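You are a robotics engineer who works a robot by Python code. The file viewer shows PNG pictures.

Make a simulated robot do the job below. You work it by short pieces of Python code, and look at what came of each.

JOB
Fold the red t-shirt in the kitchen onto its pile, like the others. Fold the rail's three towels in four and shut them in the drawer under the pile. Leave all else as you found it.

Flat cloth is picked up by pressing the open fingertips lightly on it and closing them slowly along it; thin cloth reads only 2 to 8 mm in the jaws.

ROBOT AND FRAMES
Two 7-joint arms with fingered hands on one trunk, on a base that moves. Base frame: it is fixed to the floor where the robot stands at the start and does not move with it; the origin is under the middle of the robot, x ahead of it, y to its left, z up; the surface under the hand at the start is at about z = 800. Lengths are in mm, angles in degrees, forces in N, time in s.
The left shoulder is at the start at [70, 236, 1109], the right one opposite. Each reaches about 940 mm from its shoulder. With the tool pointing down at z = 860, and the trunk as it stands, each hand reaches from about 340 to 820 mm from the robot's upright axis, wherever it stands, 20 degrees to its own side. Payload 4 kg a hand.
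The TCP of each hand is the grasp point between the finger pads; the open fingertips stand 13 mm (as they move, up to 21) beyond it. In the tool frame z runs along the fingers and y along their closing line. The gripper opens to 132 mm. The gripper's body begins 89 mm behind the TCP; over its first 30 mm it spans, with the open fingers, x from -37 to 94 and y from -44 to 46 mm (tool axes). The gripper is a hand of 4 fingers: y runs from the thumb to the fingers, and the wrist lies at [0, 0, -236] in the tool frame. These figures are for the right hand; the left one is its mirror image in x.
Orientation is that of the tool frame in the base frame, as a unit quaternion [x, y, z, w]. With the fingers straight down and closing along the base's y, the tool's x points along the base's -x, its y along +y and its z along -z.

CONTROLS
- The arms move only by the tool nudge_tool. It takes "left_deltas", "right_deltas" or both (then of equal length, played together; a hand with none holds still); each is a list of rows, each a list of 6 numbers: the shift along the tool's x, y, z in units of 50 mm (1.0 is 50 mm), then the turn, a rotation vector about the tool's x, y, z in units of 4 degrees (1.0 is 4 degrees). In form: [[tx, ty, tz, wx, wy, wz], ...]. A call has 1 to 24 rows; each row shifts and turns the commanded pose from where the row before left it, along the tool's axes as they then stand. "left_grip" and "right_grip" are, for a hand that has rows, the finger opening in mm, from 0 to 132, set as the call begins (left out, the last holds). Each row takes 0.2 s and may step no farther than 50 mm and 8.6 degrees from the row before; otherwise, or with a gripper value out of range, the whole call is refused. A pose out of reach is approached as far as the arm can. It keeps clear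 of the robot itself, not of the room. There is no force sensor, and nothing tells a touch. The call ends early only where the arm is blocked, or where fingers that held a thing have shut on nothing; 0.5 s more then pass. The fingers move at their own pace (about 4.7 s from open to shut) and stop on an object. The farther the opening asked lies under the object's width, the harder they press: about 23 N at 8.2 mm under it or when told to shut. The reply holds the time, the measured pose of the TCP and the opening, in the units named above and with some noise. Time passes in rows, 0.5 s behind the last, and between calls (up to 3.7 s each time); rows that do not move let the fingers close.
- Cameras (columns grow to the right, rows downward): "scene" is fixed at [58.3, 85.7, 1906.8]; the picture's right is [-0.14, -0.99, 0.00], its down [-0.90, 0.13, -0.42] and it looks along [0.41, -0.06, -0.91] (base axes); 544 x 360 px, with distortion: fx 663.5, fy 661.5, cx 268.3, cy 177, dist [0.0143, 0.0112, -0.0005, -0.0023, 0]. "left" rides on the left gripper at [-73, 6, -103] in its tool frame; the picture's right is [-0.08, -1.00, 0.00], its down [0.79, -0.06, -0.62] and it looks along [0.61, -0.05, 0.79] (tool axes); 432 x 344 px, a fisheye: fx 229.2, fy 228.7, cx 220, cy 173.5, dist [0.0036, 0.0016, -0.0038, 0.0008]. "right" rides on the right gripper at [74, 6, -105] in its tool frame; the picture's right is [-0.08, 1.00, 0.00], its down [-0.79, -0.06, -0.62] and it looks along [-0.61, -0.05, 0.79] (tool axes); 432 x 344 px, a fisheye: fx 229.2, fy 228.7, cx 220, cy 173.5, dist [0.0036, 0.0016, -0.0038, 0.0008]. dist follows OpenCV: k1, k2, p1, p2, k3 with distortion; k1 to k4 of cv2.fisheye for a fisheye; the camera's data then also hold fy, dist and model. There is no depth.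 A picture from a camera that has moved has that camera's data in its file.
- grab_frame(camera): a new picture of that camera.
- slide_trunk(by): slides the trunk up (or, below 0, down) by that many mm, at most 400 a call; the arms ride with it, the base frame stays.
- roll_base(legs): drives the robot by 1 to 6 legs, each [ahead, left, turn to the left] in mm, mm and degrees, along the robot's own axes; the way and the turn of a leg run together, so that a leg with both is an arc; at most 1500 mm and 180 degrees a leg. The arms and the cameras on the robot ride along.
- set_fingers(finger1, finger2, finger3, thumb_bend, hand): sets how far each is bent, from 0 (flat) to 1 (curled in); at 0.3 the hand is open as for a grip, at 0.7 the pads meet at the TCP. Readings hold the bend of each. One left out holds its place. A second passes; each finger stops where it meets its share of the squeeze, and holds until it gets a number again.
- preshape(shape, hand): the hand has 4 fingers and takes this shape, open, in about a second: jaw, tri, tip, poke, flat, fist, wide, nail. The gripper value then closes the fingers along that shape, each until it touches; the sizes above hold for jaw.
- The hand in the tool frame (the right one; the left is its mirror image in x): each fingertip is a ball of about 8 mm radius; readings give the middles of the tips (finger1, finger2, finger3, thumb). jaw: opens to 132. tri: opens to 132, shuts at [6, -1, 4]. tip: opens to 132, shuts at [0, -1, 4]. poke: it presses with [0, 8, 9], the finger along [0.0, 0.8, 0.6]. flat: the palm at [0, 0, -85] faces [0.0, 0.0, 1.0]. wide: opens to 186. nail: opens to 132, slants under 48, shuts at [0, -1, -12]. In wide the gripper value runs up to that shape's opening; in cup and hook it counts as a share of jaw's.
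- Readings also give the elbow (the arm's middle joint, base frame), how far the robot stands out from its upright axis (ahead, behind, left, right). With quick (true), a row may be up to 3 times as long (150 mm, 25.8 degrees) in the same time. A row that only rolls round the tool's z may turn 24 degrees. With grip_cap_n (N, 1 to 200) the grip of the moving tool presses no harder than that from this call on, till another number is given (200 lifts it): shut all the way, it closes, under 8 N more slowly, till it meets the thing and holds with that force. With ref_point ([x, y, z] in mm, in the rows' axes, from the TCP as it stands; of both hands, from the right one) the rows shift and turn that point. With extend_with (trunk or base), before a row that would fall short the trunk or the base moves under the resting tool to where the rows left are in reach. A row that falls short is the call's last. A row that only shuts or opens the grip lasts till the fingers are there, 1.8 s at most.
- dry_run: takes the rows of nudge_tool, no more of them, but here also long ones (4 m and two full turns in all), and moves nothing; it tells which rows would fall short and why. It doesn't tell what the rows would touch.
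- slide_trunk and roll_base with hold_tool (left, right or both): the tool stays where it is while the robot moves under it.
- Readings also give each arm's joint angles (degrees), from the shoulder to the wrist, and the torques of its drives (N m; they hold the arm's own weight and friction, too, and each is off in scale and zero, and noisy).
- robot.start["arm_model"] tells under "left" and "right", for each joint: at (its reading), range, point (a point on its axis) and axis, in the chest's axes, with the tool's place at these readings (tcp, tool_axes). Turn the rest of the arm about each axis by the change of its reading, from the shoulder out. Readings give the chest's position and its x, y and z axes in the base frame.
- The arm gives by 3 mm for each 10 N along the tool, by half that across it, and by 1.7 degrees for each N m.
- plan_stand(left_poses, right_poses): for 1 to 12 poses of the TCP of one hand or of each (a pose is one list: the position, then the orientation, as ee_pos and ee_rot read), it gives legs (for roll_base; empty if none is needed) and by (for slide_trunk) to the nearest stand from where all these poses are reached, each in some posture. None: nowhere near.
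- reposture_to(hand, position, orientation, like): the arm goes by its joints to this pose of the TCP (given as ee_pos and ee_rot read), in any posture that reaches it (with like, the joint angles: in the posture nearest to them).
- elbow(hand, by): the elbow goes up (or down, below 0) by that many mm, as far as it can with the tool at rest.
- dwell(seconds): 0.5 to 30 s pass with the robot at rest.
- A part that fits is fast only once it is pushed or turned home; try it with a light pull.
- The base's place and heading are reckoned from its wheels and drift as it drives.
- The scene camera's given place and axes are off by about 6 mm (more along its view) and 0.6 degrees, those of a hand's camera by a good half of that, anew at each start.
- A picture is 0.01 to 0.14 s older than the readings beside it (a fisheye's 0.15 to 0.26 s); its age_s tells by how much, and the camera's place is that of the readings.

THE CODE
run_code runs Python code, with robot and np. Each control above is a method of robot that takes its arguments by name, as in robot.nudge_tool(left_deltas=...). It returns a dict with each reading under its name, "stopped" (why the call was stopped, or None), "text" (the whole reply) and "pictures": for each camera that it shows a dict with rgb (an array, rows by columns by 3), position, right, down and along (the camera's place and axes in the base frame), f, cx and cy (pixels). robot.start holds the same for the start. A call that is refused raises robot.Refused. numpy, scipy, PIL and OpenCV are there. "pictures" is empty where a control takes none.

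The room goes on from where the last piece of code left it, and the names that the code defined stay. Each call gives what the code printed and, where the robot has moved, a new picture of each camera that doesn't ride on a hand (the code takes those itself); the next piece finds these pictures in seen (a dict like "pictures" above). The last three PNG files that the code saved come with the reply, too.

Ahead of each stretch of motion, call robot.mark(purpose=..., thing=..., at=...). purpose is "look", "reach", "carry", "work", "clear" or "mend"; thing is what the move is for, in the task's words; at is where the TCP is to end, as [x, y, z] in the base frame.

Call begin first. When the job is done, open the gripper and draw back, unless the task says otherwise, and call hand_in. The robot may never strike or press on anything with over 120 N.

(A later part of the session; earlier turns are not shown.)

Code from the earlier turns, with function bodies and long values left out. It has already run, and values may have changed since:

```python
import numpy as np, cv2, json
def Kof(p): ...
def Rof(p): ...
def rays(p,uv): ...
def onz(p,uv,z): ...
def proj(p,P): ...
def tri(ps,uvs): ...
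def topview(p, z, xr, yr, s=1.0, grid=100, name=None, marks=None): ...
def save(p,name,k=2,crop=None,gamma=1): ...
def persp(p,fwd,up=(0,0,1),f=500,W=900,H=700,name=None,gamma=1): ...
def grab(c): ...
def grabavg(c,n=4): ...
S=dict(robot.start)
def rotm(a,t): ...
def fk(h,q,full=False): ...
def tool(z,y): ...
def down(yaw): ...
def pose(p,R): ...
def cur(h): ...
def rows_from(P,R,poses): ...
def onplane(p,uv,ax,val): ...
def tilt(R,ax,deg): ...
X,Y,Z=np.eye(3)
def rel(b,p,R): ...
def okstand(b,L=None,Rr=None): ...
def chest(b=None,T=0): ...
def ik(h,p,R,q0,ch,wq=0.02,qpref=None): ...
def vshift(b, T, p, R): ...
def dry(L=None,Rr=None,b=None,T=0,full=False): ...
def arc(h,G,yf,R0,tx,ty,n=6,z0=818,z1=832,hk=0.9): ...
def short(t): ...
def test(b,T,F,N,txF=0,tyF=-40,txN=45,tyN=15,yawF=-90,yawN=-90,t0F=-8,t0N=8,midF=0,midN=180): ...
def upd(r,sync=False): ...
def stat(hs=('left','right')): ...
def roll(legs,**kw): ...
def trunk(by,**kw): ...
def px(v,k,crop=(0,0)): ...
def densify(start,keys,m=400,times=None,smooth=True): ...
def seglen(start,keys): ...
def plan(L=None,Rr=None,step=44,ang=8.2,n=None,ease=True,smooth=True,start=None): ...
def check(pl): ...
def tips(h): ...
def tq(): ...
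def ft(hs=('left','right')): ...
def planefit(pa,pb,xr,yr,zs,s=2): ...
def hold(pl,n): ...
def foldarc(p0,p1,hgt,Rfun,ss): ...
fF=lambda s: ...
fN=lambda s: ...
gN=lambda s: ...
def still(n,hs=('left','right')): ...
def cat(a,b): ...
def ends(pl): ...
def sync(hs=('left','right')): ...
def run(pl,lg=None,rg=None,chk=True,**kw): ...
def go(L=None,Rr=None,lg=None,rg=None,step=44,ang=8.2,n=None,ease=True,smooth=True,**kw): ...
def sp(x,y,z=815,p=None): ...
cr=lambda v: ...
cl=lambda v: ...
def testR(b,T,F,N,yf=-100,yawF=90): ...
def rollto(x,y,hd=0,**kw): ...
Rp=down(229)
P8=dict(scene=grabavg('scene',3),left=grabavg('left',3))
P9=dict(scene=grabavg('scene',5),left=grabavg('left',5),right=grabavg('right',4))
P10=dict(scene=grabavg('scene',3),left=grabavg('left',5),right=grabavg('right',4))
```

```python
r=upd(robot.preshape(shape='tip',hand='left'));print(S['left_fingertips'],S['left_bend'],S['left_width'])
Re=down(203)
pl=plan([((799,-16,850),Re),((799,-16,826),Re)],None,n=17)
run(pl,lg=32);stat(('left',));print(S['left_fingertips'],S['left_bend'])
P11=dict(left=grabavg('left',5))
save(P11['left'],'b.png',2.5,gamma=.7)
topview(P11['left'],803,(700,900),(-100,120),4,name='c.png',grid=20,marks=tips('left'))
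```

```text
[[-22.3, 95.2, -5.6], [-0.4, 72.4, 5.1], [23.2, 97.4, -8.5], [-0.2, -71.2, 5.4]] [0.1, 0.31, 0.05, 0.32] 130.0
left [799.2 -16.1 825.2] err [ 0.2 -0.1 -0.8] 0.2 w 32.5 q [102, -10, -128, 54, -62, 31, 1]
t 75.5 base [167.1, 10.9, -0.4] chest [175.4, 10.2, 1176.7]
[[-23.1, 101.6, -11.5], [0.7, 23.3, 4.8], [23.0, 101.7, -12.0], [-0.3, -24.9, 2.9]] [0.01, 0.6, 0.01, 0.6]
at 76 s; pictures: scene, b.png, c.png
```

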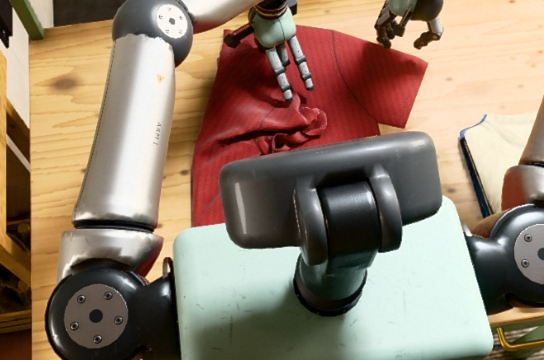

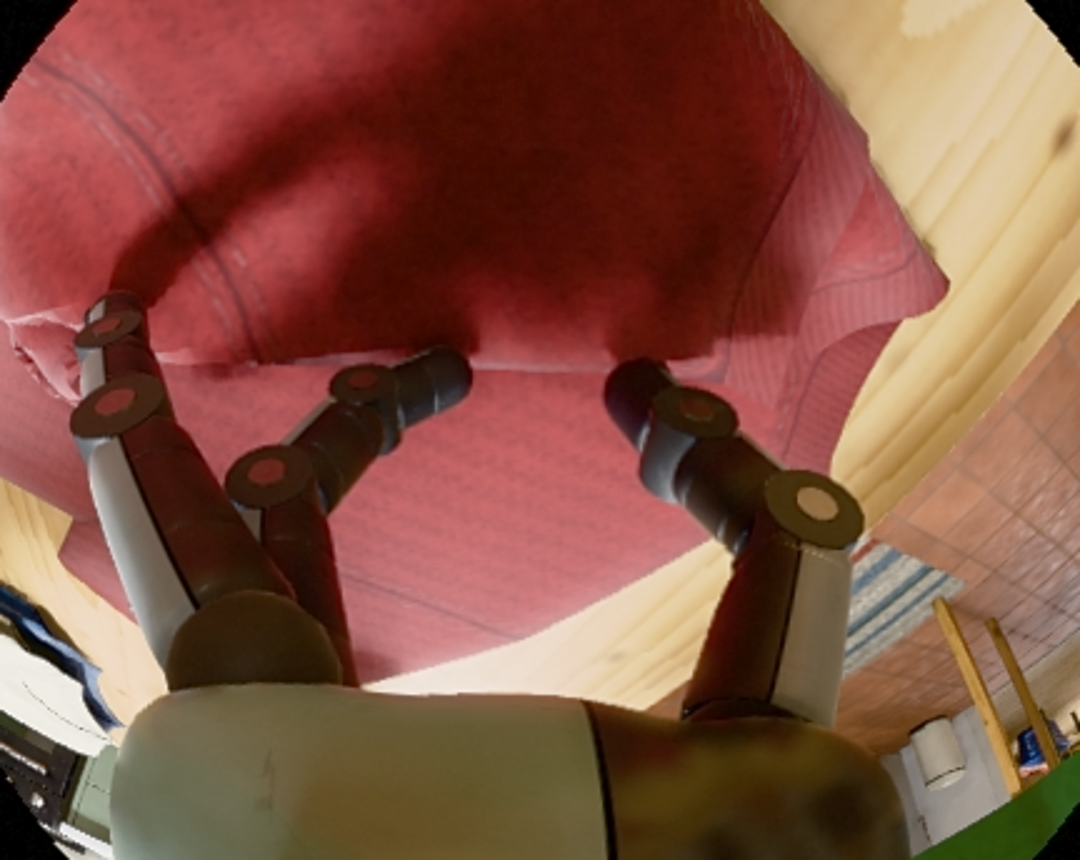

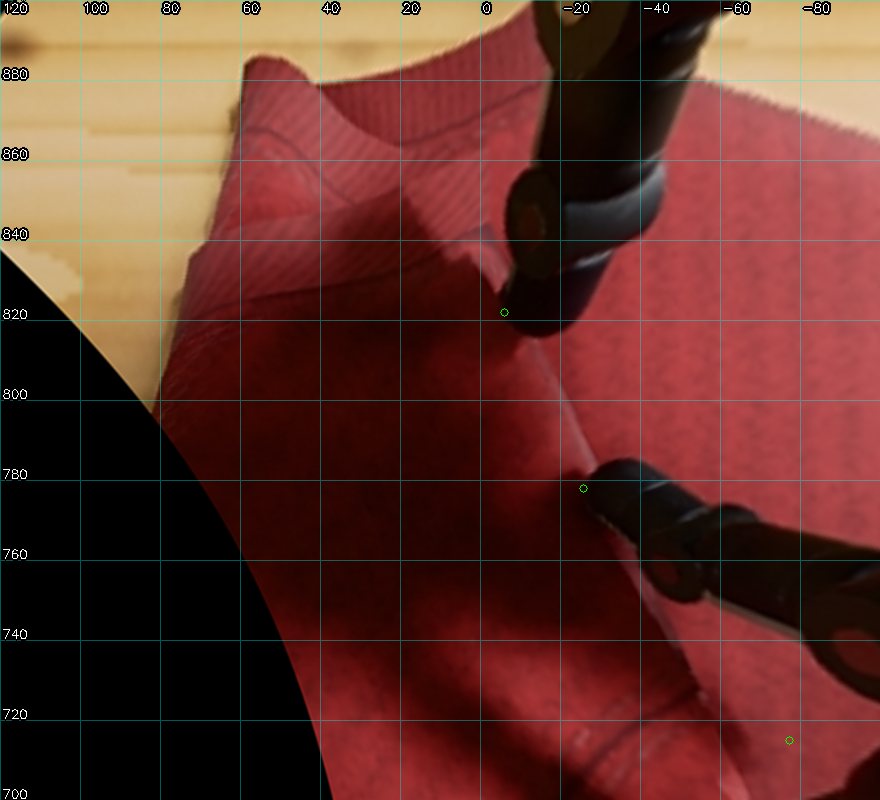

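```python
def lean(R,deg_x=0,deg_y=0): return R@rotm(X,np.radians(deg_x))@rotm(Y,np.radians(deg_y))
Re2=lean(Re,-2)
print((Re2@np.array([0,-25,3]))[2],(Re2@np.array([0,23,5]))[2])
go([((797,-11,816),Re2)],None,step=6);stat(('left',));ft(('left',))
run(still(7,('left',)),lg=0);stat(('left',));ft(('left',))
P11=dict(left=grabavg('left',5))
save(P11['left'],'b.png',2.5,gamma=.7)
```

```text
-3.8706598986198113 -4.194265710937956
left [797.  -10.7 816.4] err [0.  0.3 0.4] 0.4 w 32.5 q [100, -9, -128, 53, -62, 33, 0]
t 76.5 base [167.1, 10.9, -0.4] chest [175.3, 10.3, 1176.7]
left tips z [831.1, 812.3, 831.5, 812.7] bend [0.01, 0.6, 0.01, 0.6] rel z [-11.5, 4.8, -12.0, 2.9]
left [797.2 -10.6 816.5] err [0.2 0.4 0.5] 0.4 w 0.0 q [100, -9, -128, 53, -62, 33, 0]
t 80.7 base [167.1, 10.9, -0.4] chest [175.4, 10.3, 1176.7]
left tips z [814.5, 810.4, 815.0, 813.2] bend [0.26, 0.72, 0.27, 0.7] rel z [4.5, 6.2, 3.8, 3.0]
at 81 s; pictures: scene, b.png
```

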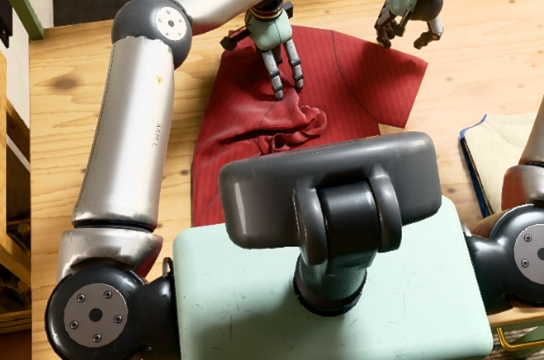

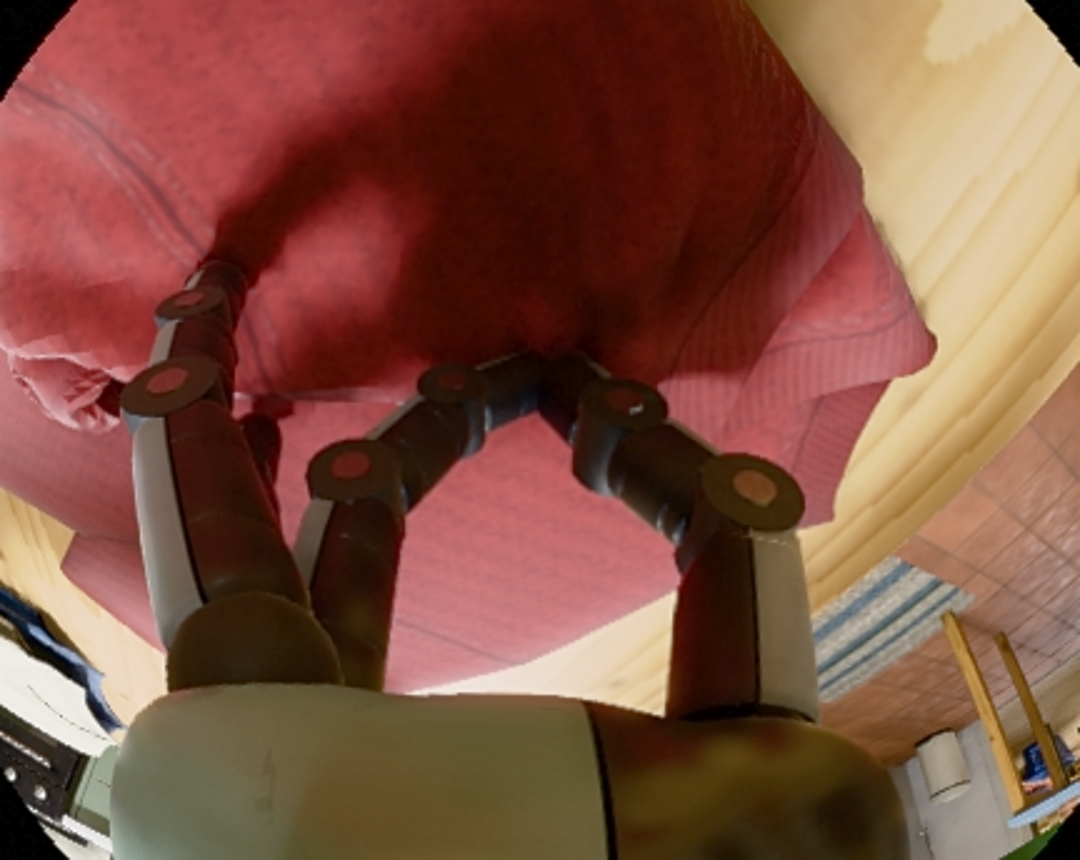

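```python
run(still(1,('left',)),lg=34)
go([((797,-11,812),Re2)],None,step=6);stat(('left',));ft(('left',));print(S['left_joint torques'])
P11=dict(left=grabavg('left',5))
save(P11['left'],'a.png',2.5,gamma=.6)
```

```text
left [798.2 -10.8 814.1] err [1.2 0.2 2.1] 0.5 w 35.4 q [100, -9, -129, 53, -62, 33, 0]
t 82.5 base [167.1, 10.9, -0.4] chest [174.7, 9.9, 1176.8]
left tips z [825.2, 809.5, 828.9, 810.1] bend [0.05, 0.6, 0.01, 0.6] rel z [-8.1, 5.3, -11.9, 3.2]
[19.21, -0.21, 4.13, -3.42, -0.22, -0.23, 0.52]
at 82 s; pictures: scene, a.png
```

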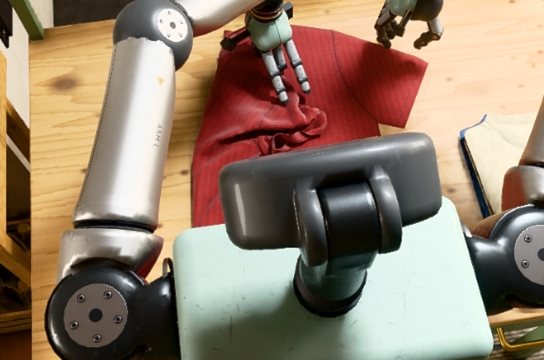

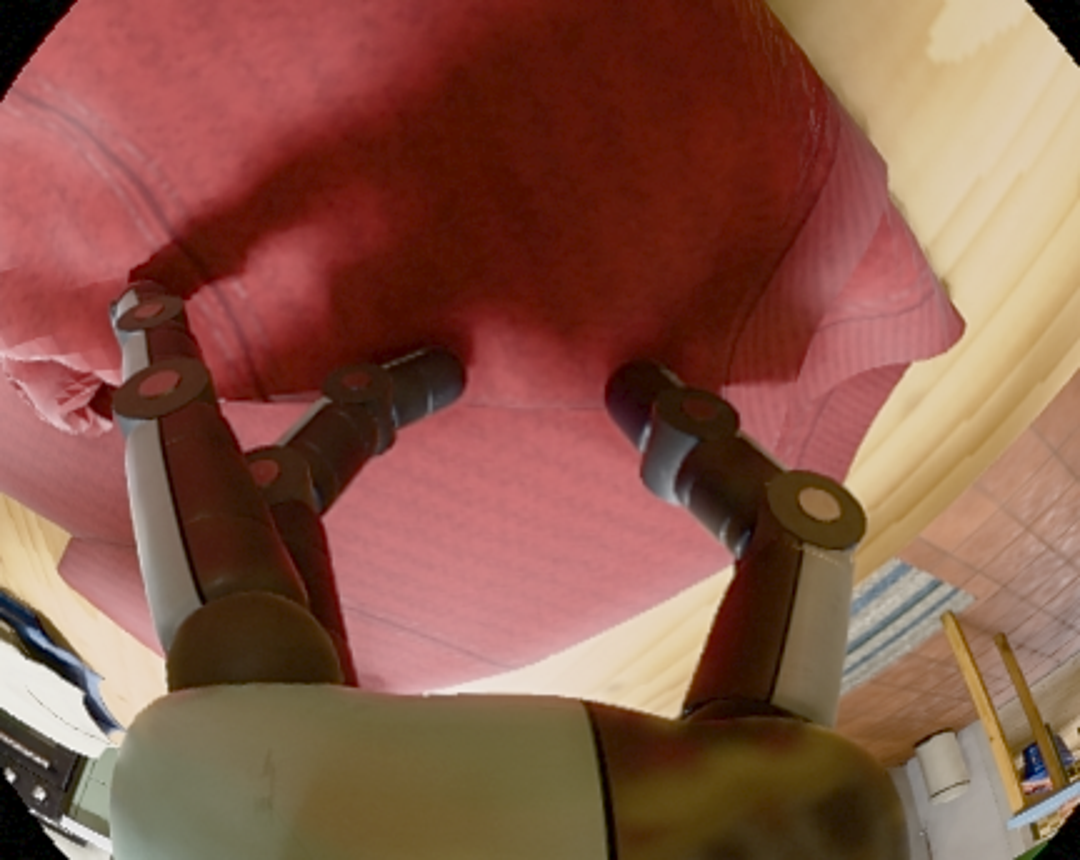

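```python
run(still(1,('left',)),lg=0);stat(('left',));ft(('left',))
P11=dict(left=grabavg('left',4));save(P11['left'],'a.png',2,gamma=.6)
go([((801,-2,842),Re2)],None,step=10);stat(('left',))
P11=dict(left=grabavg('left',4),right=grabavg('right',4));save(P11['left'],'b.png',2.5,gamma=.6)
```

```text
left [798.6 -11.  814.5] err [1.6 0.  2.5] 0.5 w 0.3 q [100, -9, -129, 52, -62, 33, 0]
t 84.8 base [167.1, 10.9, -0.4] chest [174.9, 9.8, 1176.7]
left tips z [820.6, 810.2, 822.4, 810.1] bend [0.11, 0.69, 0.09, 0.7] rel z [-3.3, 4.6, -5.2, 4.1]
left [801.4  -1.4 842.4] err [0.4 0.6 0.4] 0.4 w 0.0 q [103, -8, -128, 55, -64, 34, -1]
t 86.5 base [167.1, 10.9, -0.4] chest [175.4, 10.2, 1176.6]
at 87 s; pictures: scene, a.png, b.png
```

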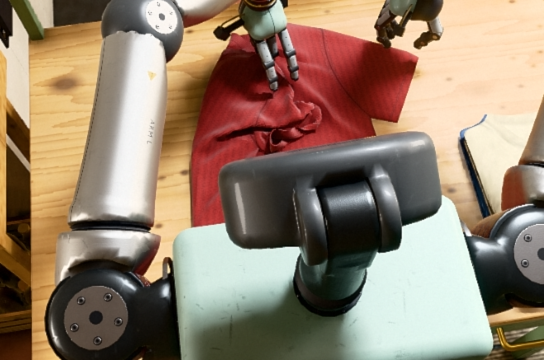

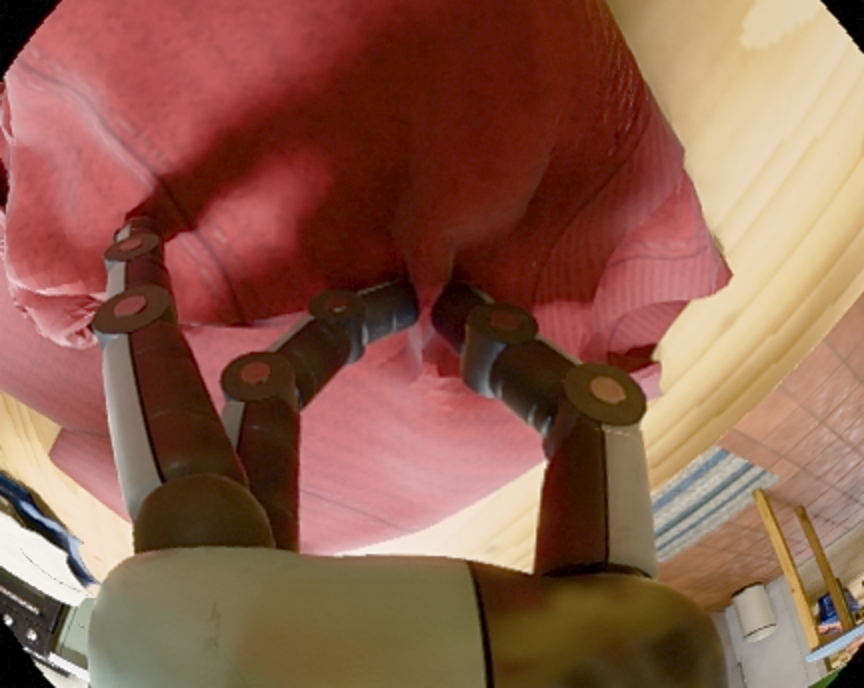

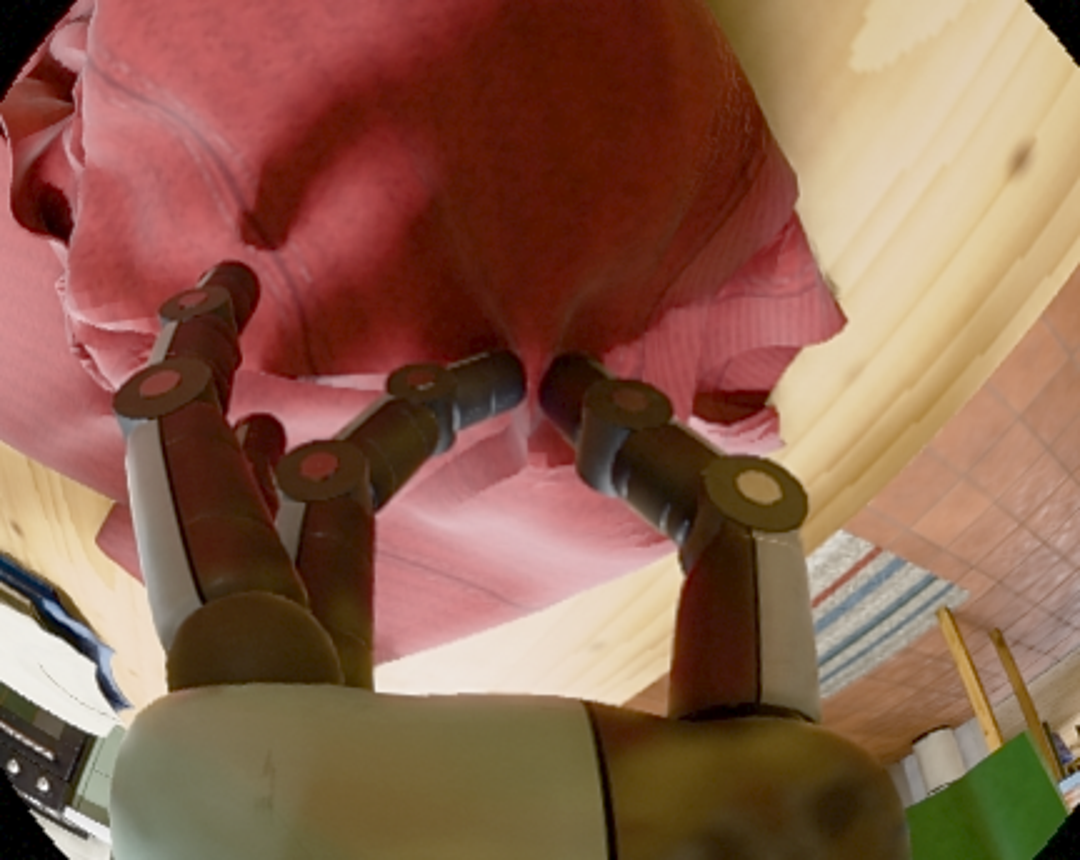

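```python
go([((797,-13,814),Re2)],None,step=12)
run(still(1,('left',)),lg=40)
robot.mark(purpose='mend',thing='red t-shirt, take the left sleeve by its raised end',at=[665,-85,822])
go([((795,-13,850),Re2),((680,-75,885),down(250))],None,lg=50,step=30);stat(('left',))
P12=dict(left=grabavg('left',4),scene=grabavg('scene',4));save(P12['left'],'b.png',2.5,gamma=.7)
topview(P12['left'],815,(560,900),(-200,140),3,name='c.png',grid=50,marks=tips('left'))
```

```text
left [679.8 -75.3 885.7] err [-0.2 -0.3  0.7] 0.2 w 48.1 q [109, -5, -112, 82, -69, 22, 68]
t 92.6 base [167.1, 10.9, -0.4] chest [175.1, 10.1, 1176.2]
at 93 s; pictures: scene, b.png, c.png
```

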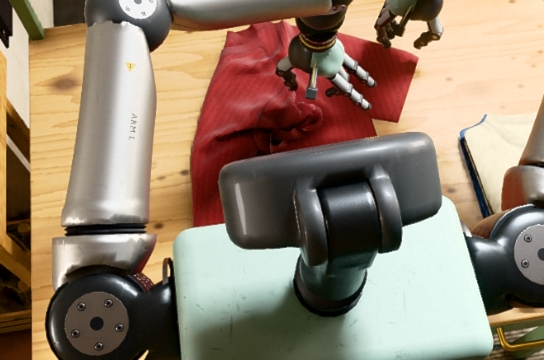

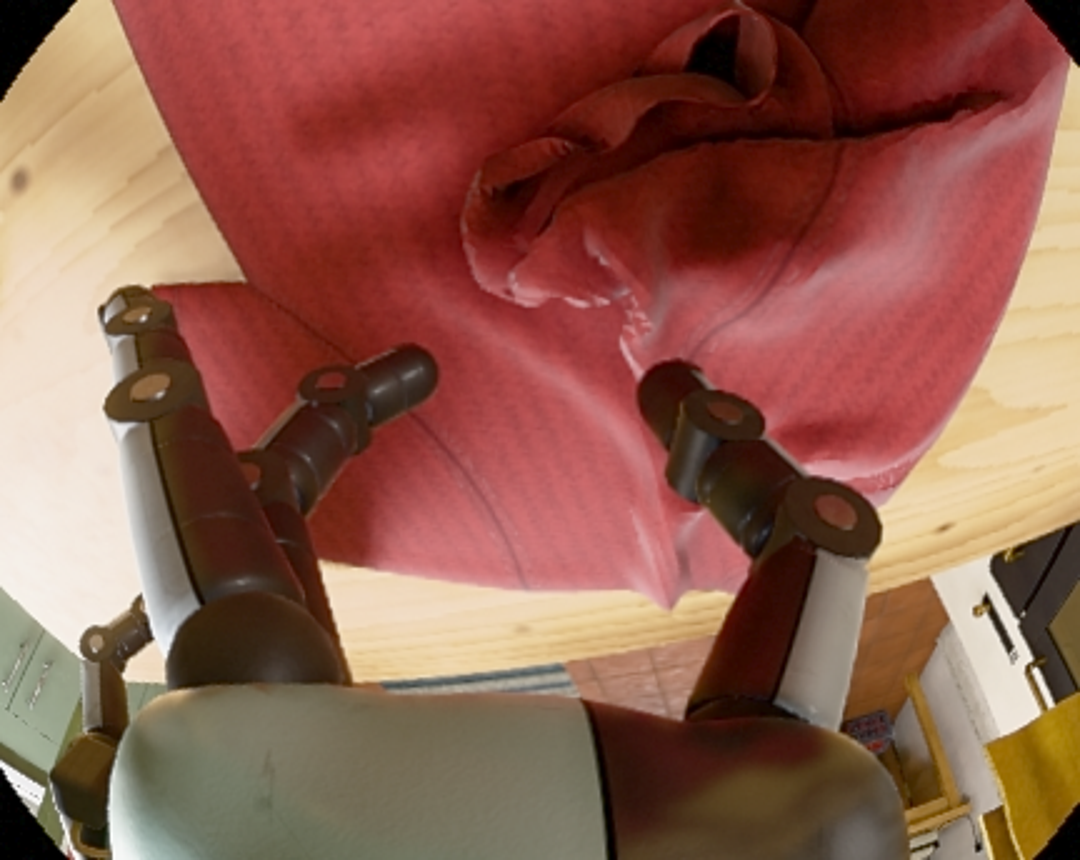

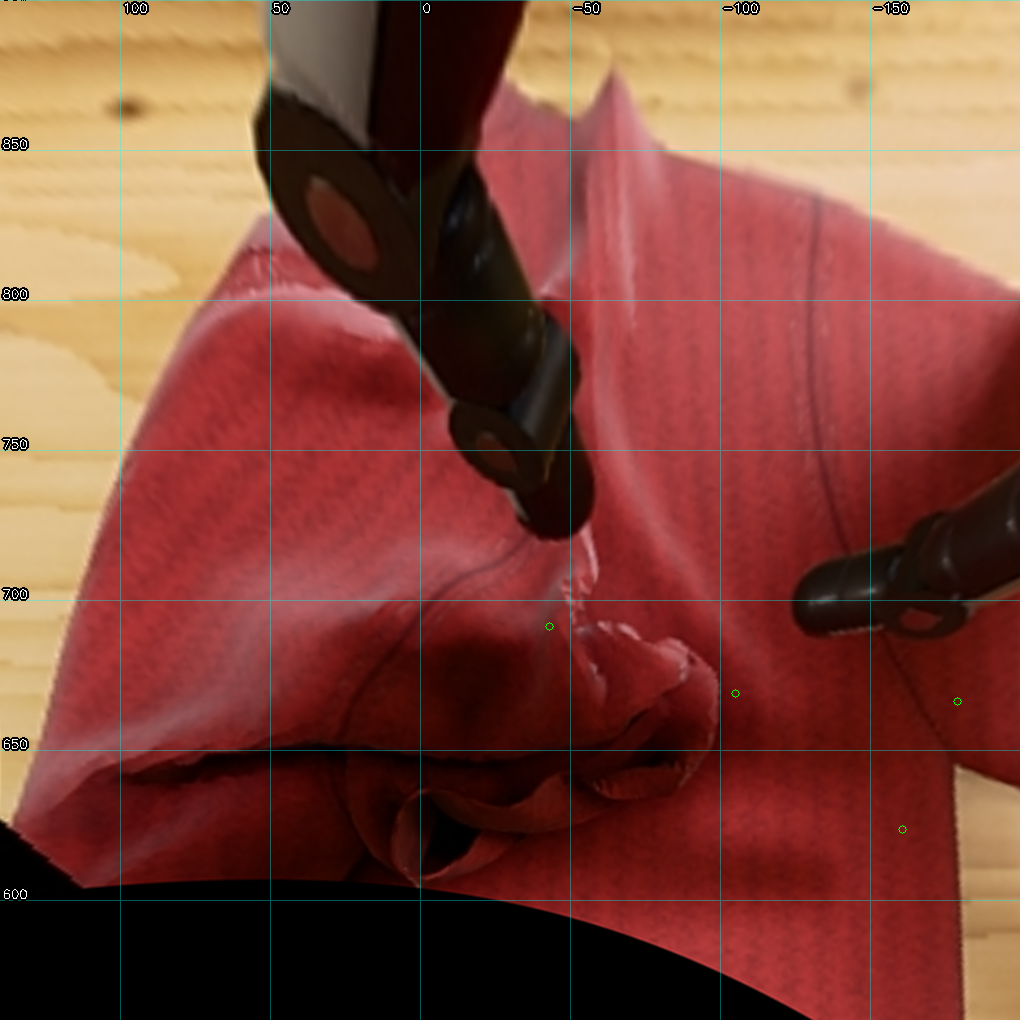

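```python
Rs=down(190)
go([((664,-79,850),Rs),((664,-79,820),Rs)],None,step=20);
run(still(1,('left',)),lg=0);stat(('left',))
go([((680,-40,880),Rs)],None,step=20);stat(('left',))
P12=dict(left=grabavg('left',4),scene=grabavg('scene',4),right=grabavg('right',3));save(P12['left'],'b.png',2,gamma=.7)
```

```text
left [664.1 -78.9 820.1] err [0.1 0.1 0.1] 0.3 w 0.0 q [109, -10, -123, 85, -55, 21, 16]
t 97.7 base [167.1, 10.9, -0.4] chest [174.9, 9.8, 1177.2]
left [679.8 -40.  880.2] err [-0.2  0.   0.2] 0.3 w 0.0 q [115, -3, -121, 90, -58, 25, 13]
t 99.4 base [167.1, 10.9, -0.4] chest [175.0, 9.9, 1177.2]
at 99 s; pictures: scene, b.png
```

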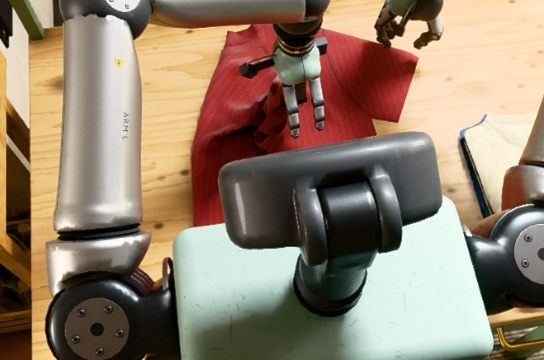

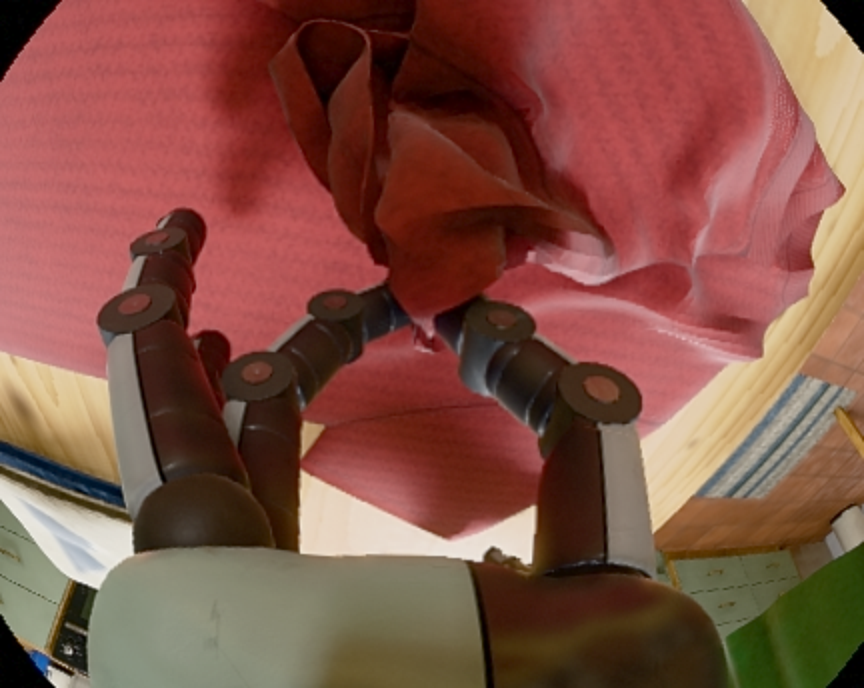

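```python
robot.mark(purpose='mend',thing='red t-shirt, open the slanted left fold',at=[795,350,840])
go([((750,120,915),down(165)),((795,300,865),down(140))],None,step=28);stat(('left',))
P13=dict(left=grabavg('left',4),scene=grabavg('scene',4));save(P13['left'],'b.png',2,gamma=.7)
topview(P13['scene'],805,(400,1000),(-400,480),1.2,name='a.png')
```

```text
left [794.8 301.1 865.1] err [-0.2  1.1  0.1] 0.3 w 0.0 q [110, 32, -128, 78, -67, 22, -85]
t 103.0 base [167.1, 10.9, -0.4] chest [175.4, 11.6, 1177.1]
at 103 s; pictures: scene, b.png, a.png
```

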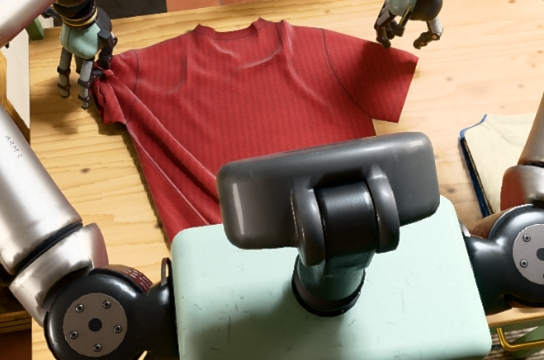

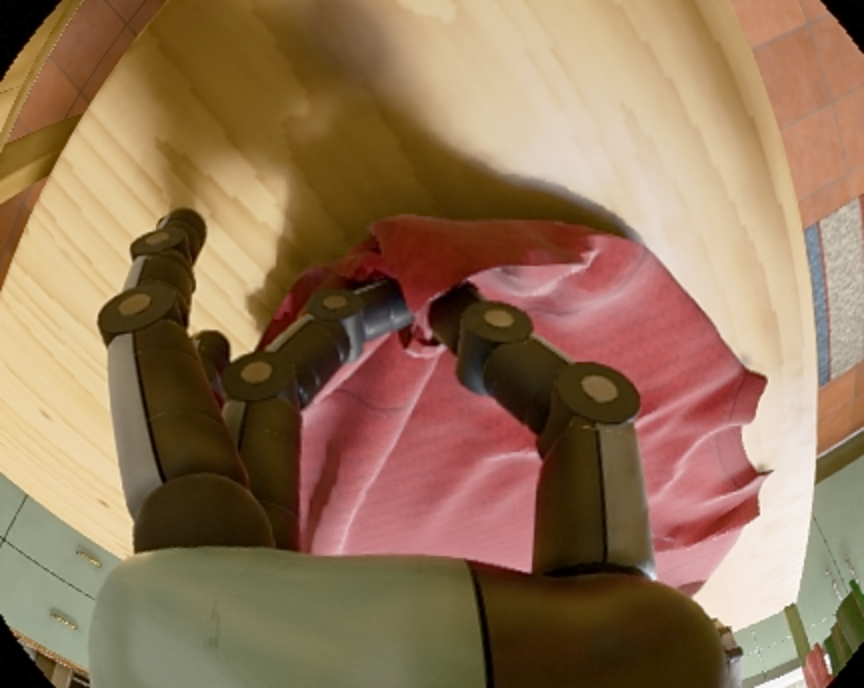

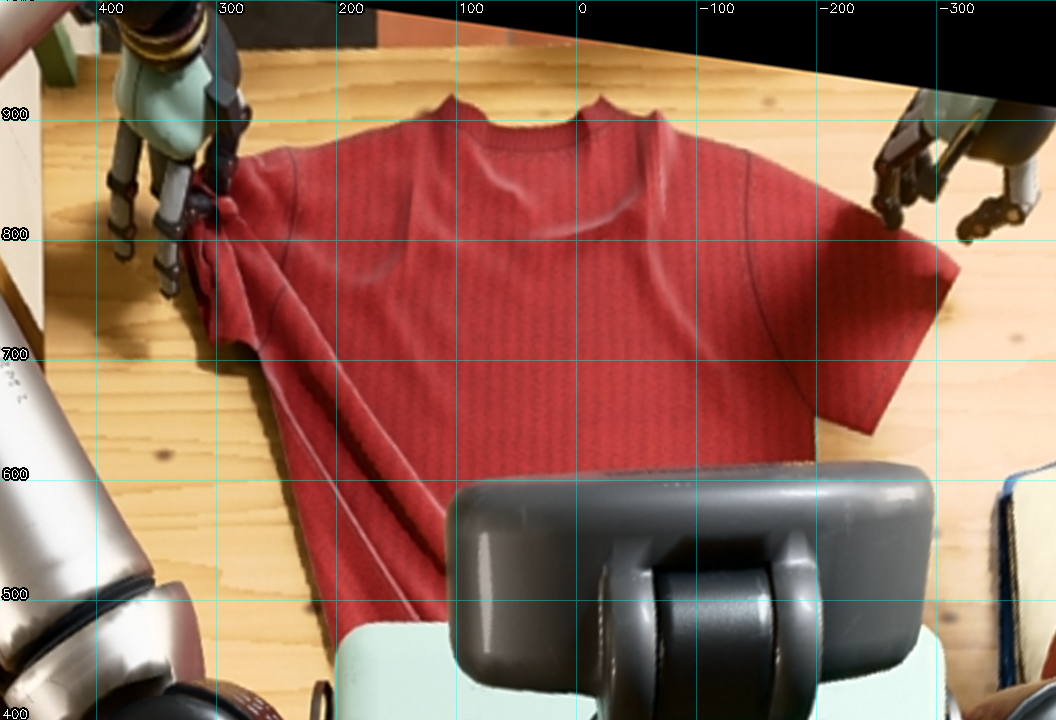

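```python
P13['right']=grabavg('right',5)
topview(P13['right'],804,(640,940),(-400,-100),3,name='a.png',grid=20,marks=tips('right'))
print(S['right_fingertips'],S['right_width'],tips('right'))
```

```text
[[22.7, 26.3, 5.6], [0.0, 27.3, 6.5], [-23.2, 26.6, 6.0], [0.0, -27.3, 4.6]] 35.1 [[ 777.5 -239.3  856.5]
 [ 797.3 -250.4  855.6]
 [ 816.6 -263.4  856. ]
 [ 768.3 -296.7  857.3]]
at 103 s; pictures: a.png
```

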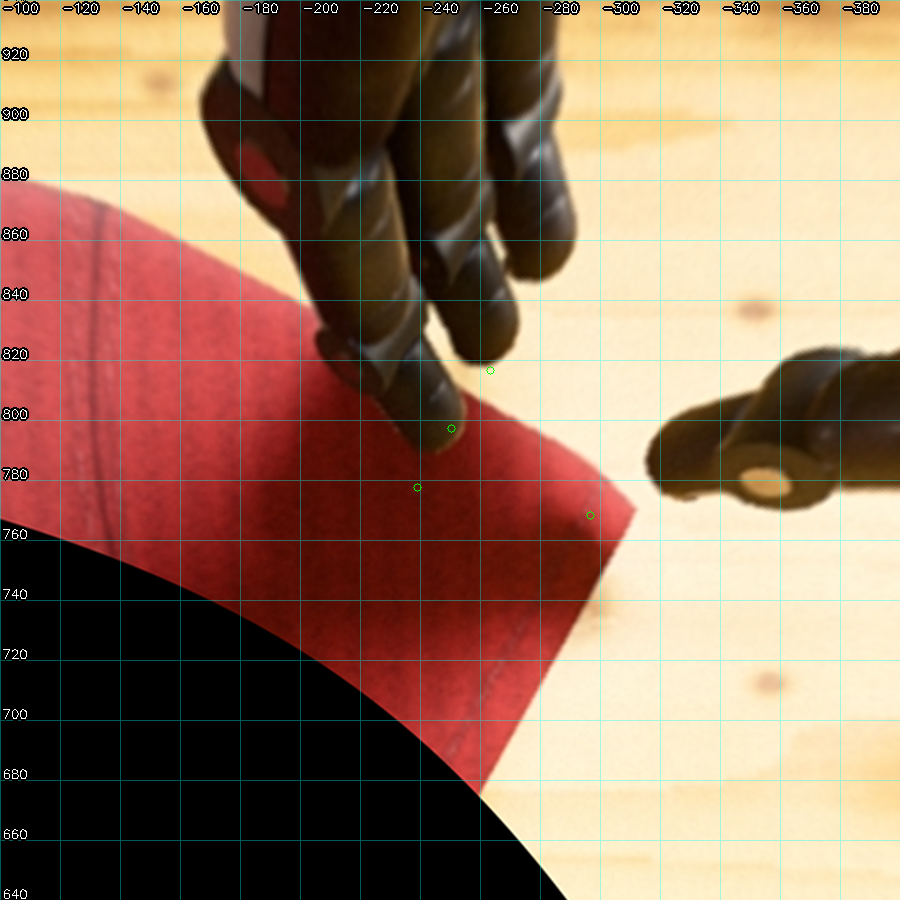

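```python
robot.mark(purpose='reach',thing='red t-shirt, right sleeve tip',at=[786,-275,814])
RFr=lean(down(60),-1.5)
go(None,[((786,-275,830),RFr),((786,-275,813),RFr)],step=14);stat(('right',));ft(('right',));print(S['right_joint torques'])
```

```text
right [ 786.5 -274.8  818. ] err [0.5 0.2 5. ] 0.5 w 36.4 q [100, 36, -116, 77, -70, 12, 72]
t 104.7 base [167.1, 10.9, -0.4] chest [174.0, 12.1, 1177.3]
right tips z [813.5, 812.6, 812.7, 814.5] bend [0.59, 0.59, 0.59, 0.59] rel z [4.9, 5.9, 6.0, 3.0]
[14.6, 0.08, 7.51, -0.91, 0.48, 0.49, -0.4]
at 105 s; pictures: scene
```

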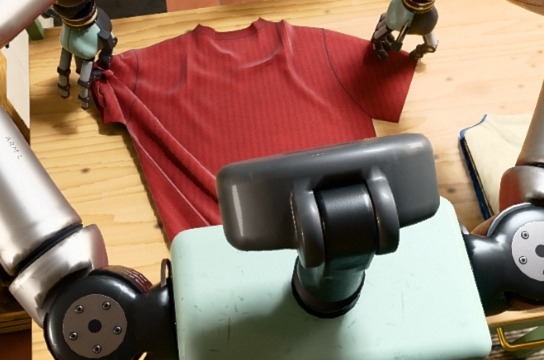

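```python
u=np.array([np.cos(np.radians(60)),np.sin(np.radians(60)),0])
pl=plan(None,[(np.array([786,-275,814.5])+13*u,RFr)],n=7,ease=False)
run(hold(pl,1),rg=0);stat(('right',));ft(('right',))
robot.mark(purpose='mend',thing='red t-shirt, draw the top smooth',at=[782,355,835])
go([((783,352,836),down(135))],[((787,-280,828),RFr)],step=12);stat()
P14=dict(left=grabavg('left',4),scene=grabavg('scene',4),right=grabavg('right',4));save(P14['left'],'b.png',2,gamma=.7);save(P14['right'],'c.png',2)
topview(P14['scene'],805,(400,1000),(-400,480),1.2,name='a.png')
```

```text
right [ 793.3 -262.8  817.9] err [0.8 0.9 3.4] 0.5 w 7.5 q [99, 34, -116, 75, -70, 12, 72]
t 107.6 base [167.1, 10.9, -0.4] chest [174.3, 12.1, 1177.1]
right tips z [814.2, 813.9, 814.3, 814.5] bend [0.73, 0.73, 0.73, 0.62] rel z [3.6, 4.0, 3.6, 3.0]
left [782.  353.  835.8] err [-1.   1.  -0.2] 0.3 w 0.0 q [108, 39, -128, 78, -66, 19, -96]
right [ 790.2 -278.4  828.3] err [3.2 1.6 0.3] 0.3 w 1.0 q [101, 36, -116, 77, -71, 13, 71]
t 111.0 base [167.1, 10.9, -0.4] chest [175.4, 11.8, 1176.2]
at 111 s; pictures: scene, b.png, c.png, a.png
```

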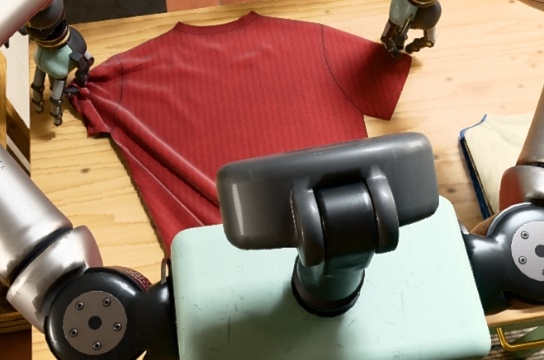

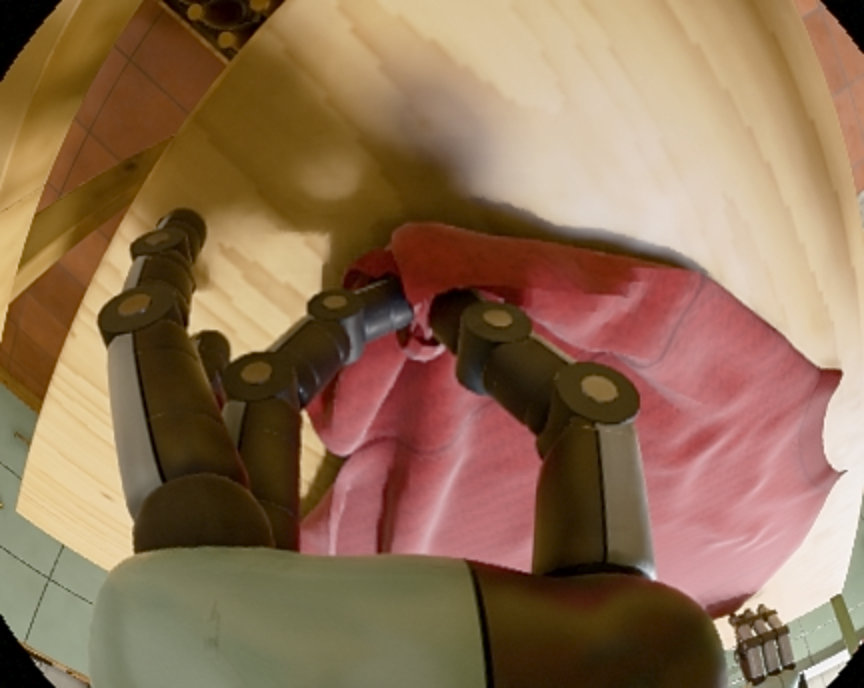

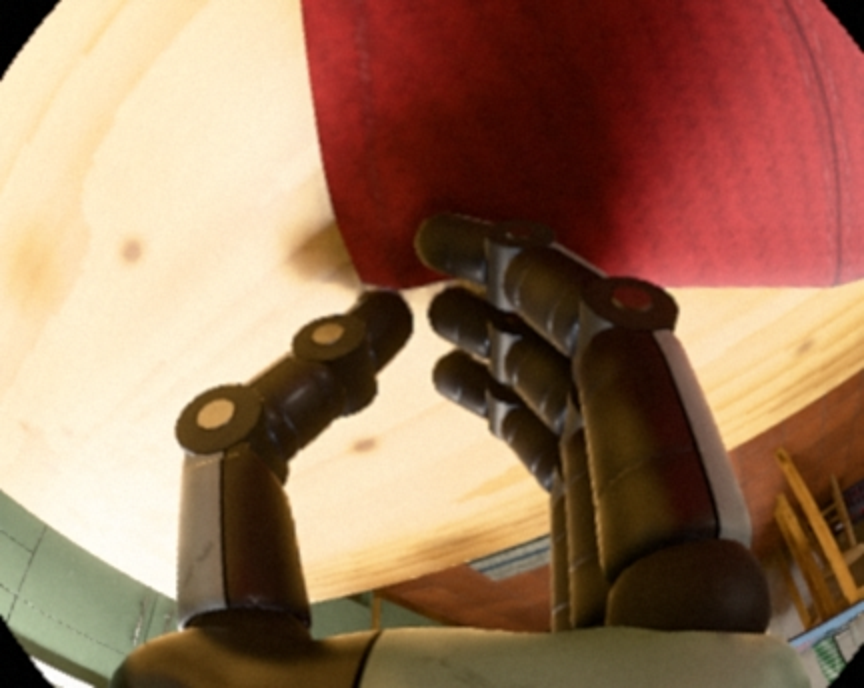

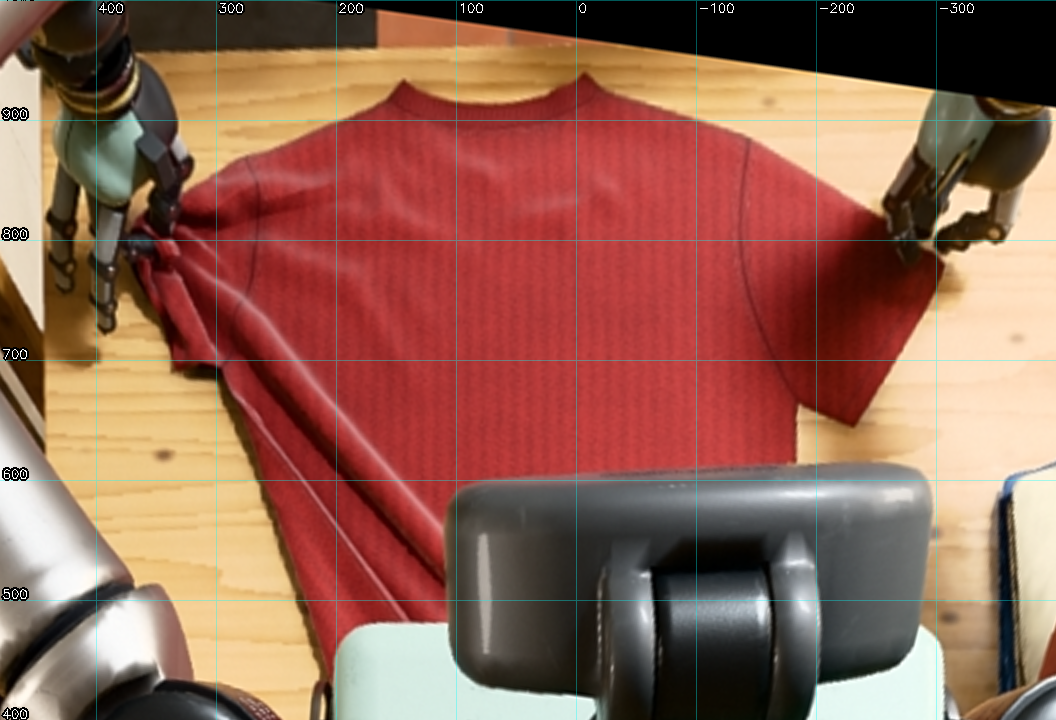

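```python
robot.mark(purpose='mend',thing='red t-shirt, let the left sleeve lie open',at=[780,360,880])
pa=plan([((775,362,826),down(135))],[((787,-280,860),RFr)],n=5)
pb=plan([((790,352,880),down(150)),((790,270,915),down(200))],[((700,-230,930),down(110)),((520,-110,930),down(170))],start=ends(pa),step=40)
run(cat(pa,pb),lg=44,rg=44)
robot.mark(purpose='mend',thing='red t-shirt, redo the left fold with both hands',at=[760,400,815])
rollto(68,125,0);stat()
P15=dict(left=grabavg('left',4),scene=grabavg('scene',4),right=grabavg('right',4));save(P15['left'],'b.png',2,gamma=.7)
topview(P15['right'],808,(200,600),(-100,350),2,name='c.png',grid=50)
topview(P15['scene'],805,(200,1000),(-400,480),1.2,name='a.png')
```

```text
left [687.4 390.4 916.1] err [0. 0. 0.] 0.0 w 45.0 q [114, 31, -124, 80, -73, 23, -24]
right [422.8   9.  931. ] err [0. 0. 0.] 0.0 w 43.9 q [123, 31, -110, 139, -68, 16, 25]
t 117.3 base [70.0, 125.5, -0.0] chest [73.3, 127.1, 1177.6]
at 117 s; pictures: scene, b.png, c.png, a.png
```

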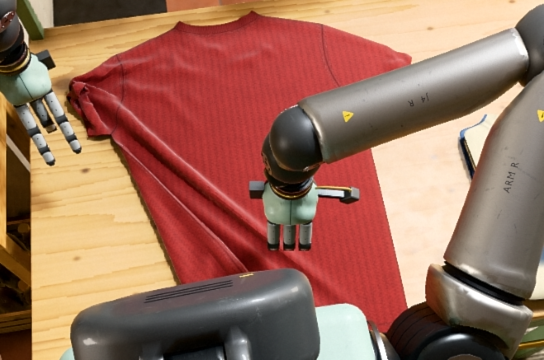

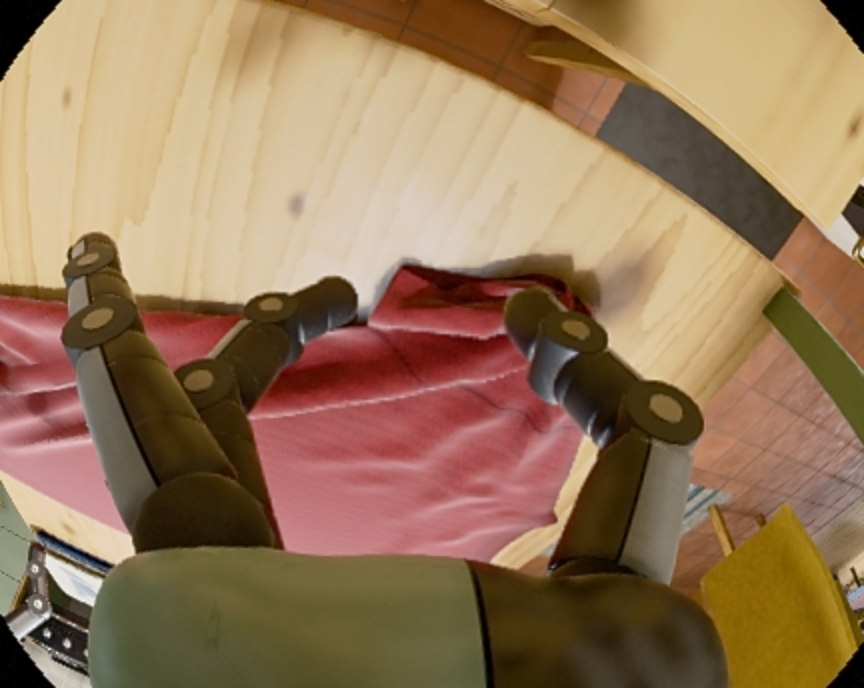

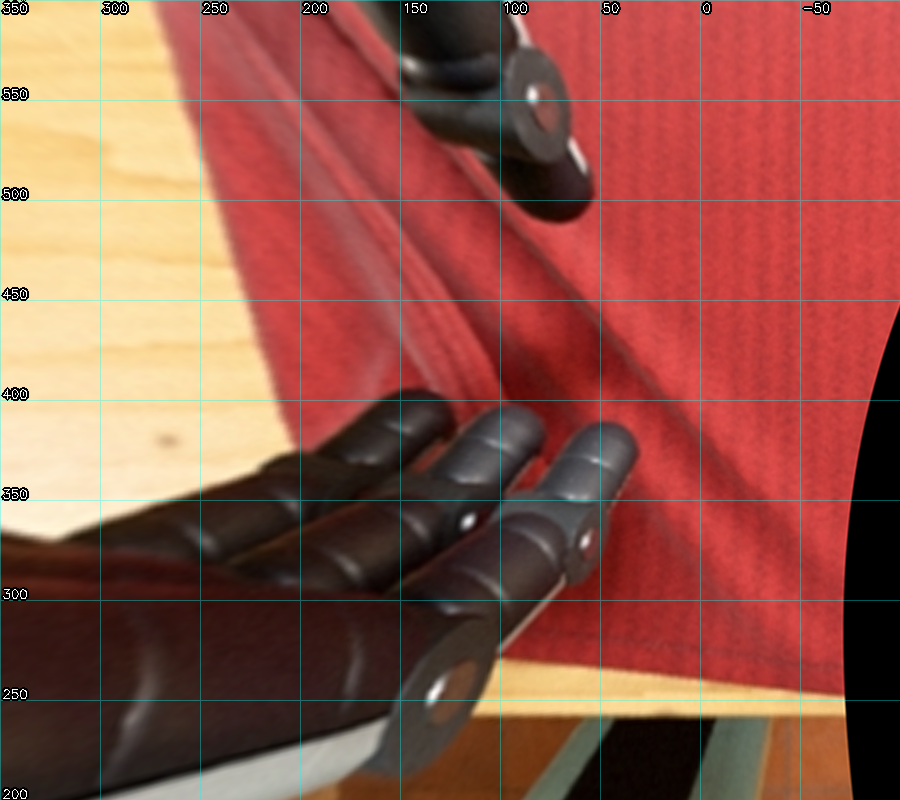

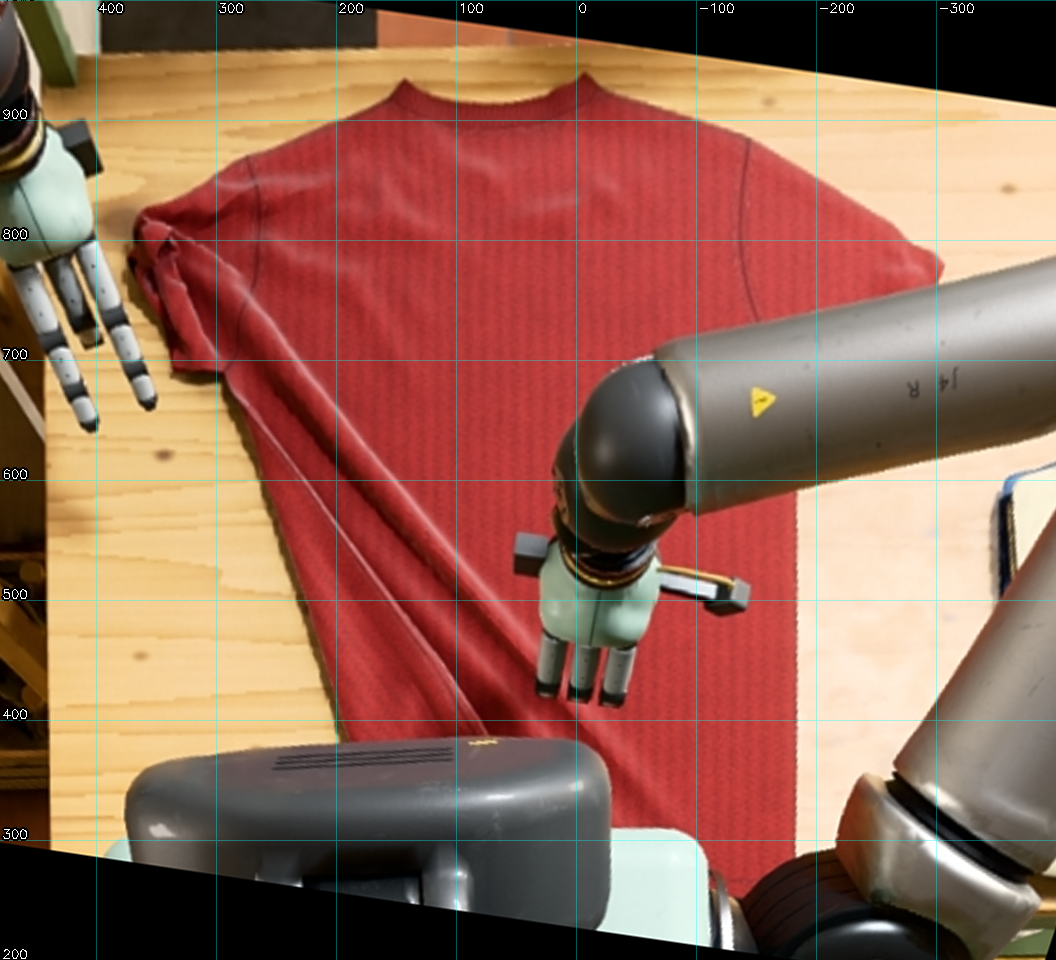

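```python
LL=[((770,375,885),down(150))]
RR=[((335,70,885),tilt(down(180),Y,6))]
go(LL,RR,step=35);stat()
P16=dict(left=grabavg('left',5),scene=grabavg('scene',3),right=grabavg('right',5));save(P16['left'],'b.png',2.5,gamma=.7);save(P16['right'],'c.png',2.5,gamma=.8)
topview(P16['right'],810,(220,460),(-20,260),3.5,name='a.png',grid=20,marks=tips('right'))
```

```text
left [770.4 374.6 884.9] err [ 0.4 -0.4 -0.1] 0.3 w 45.0 q [106, 13, -134, 49, -68, 38, -83]
right [335.5  69.5 884.7] err [ 0.5 -0.5 -0.3] 0.2 w 43.9 q [114, 16, -107, 142, -62, 12, 34]
t 120.0 base [70.0, 125.4, -0.0] chest [74.6, 126.4, 1178.1]
at 120 s; pictures: scene, b.png, c.png, a.png
```

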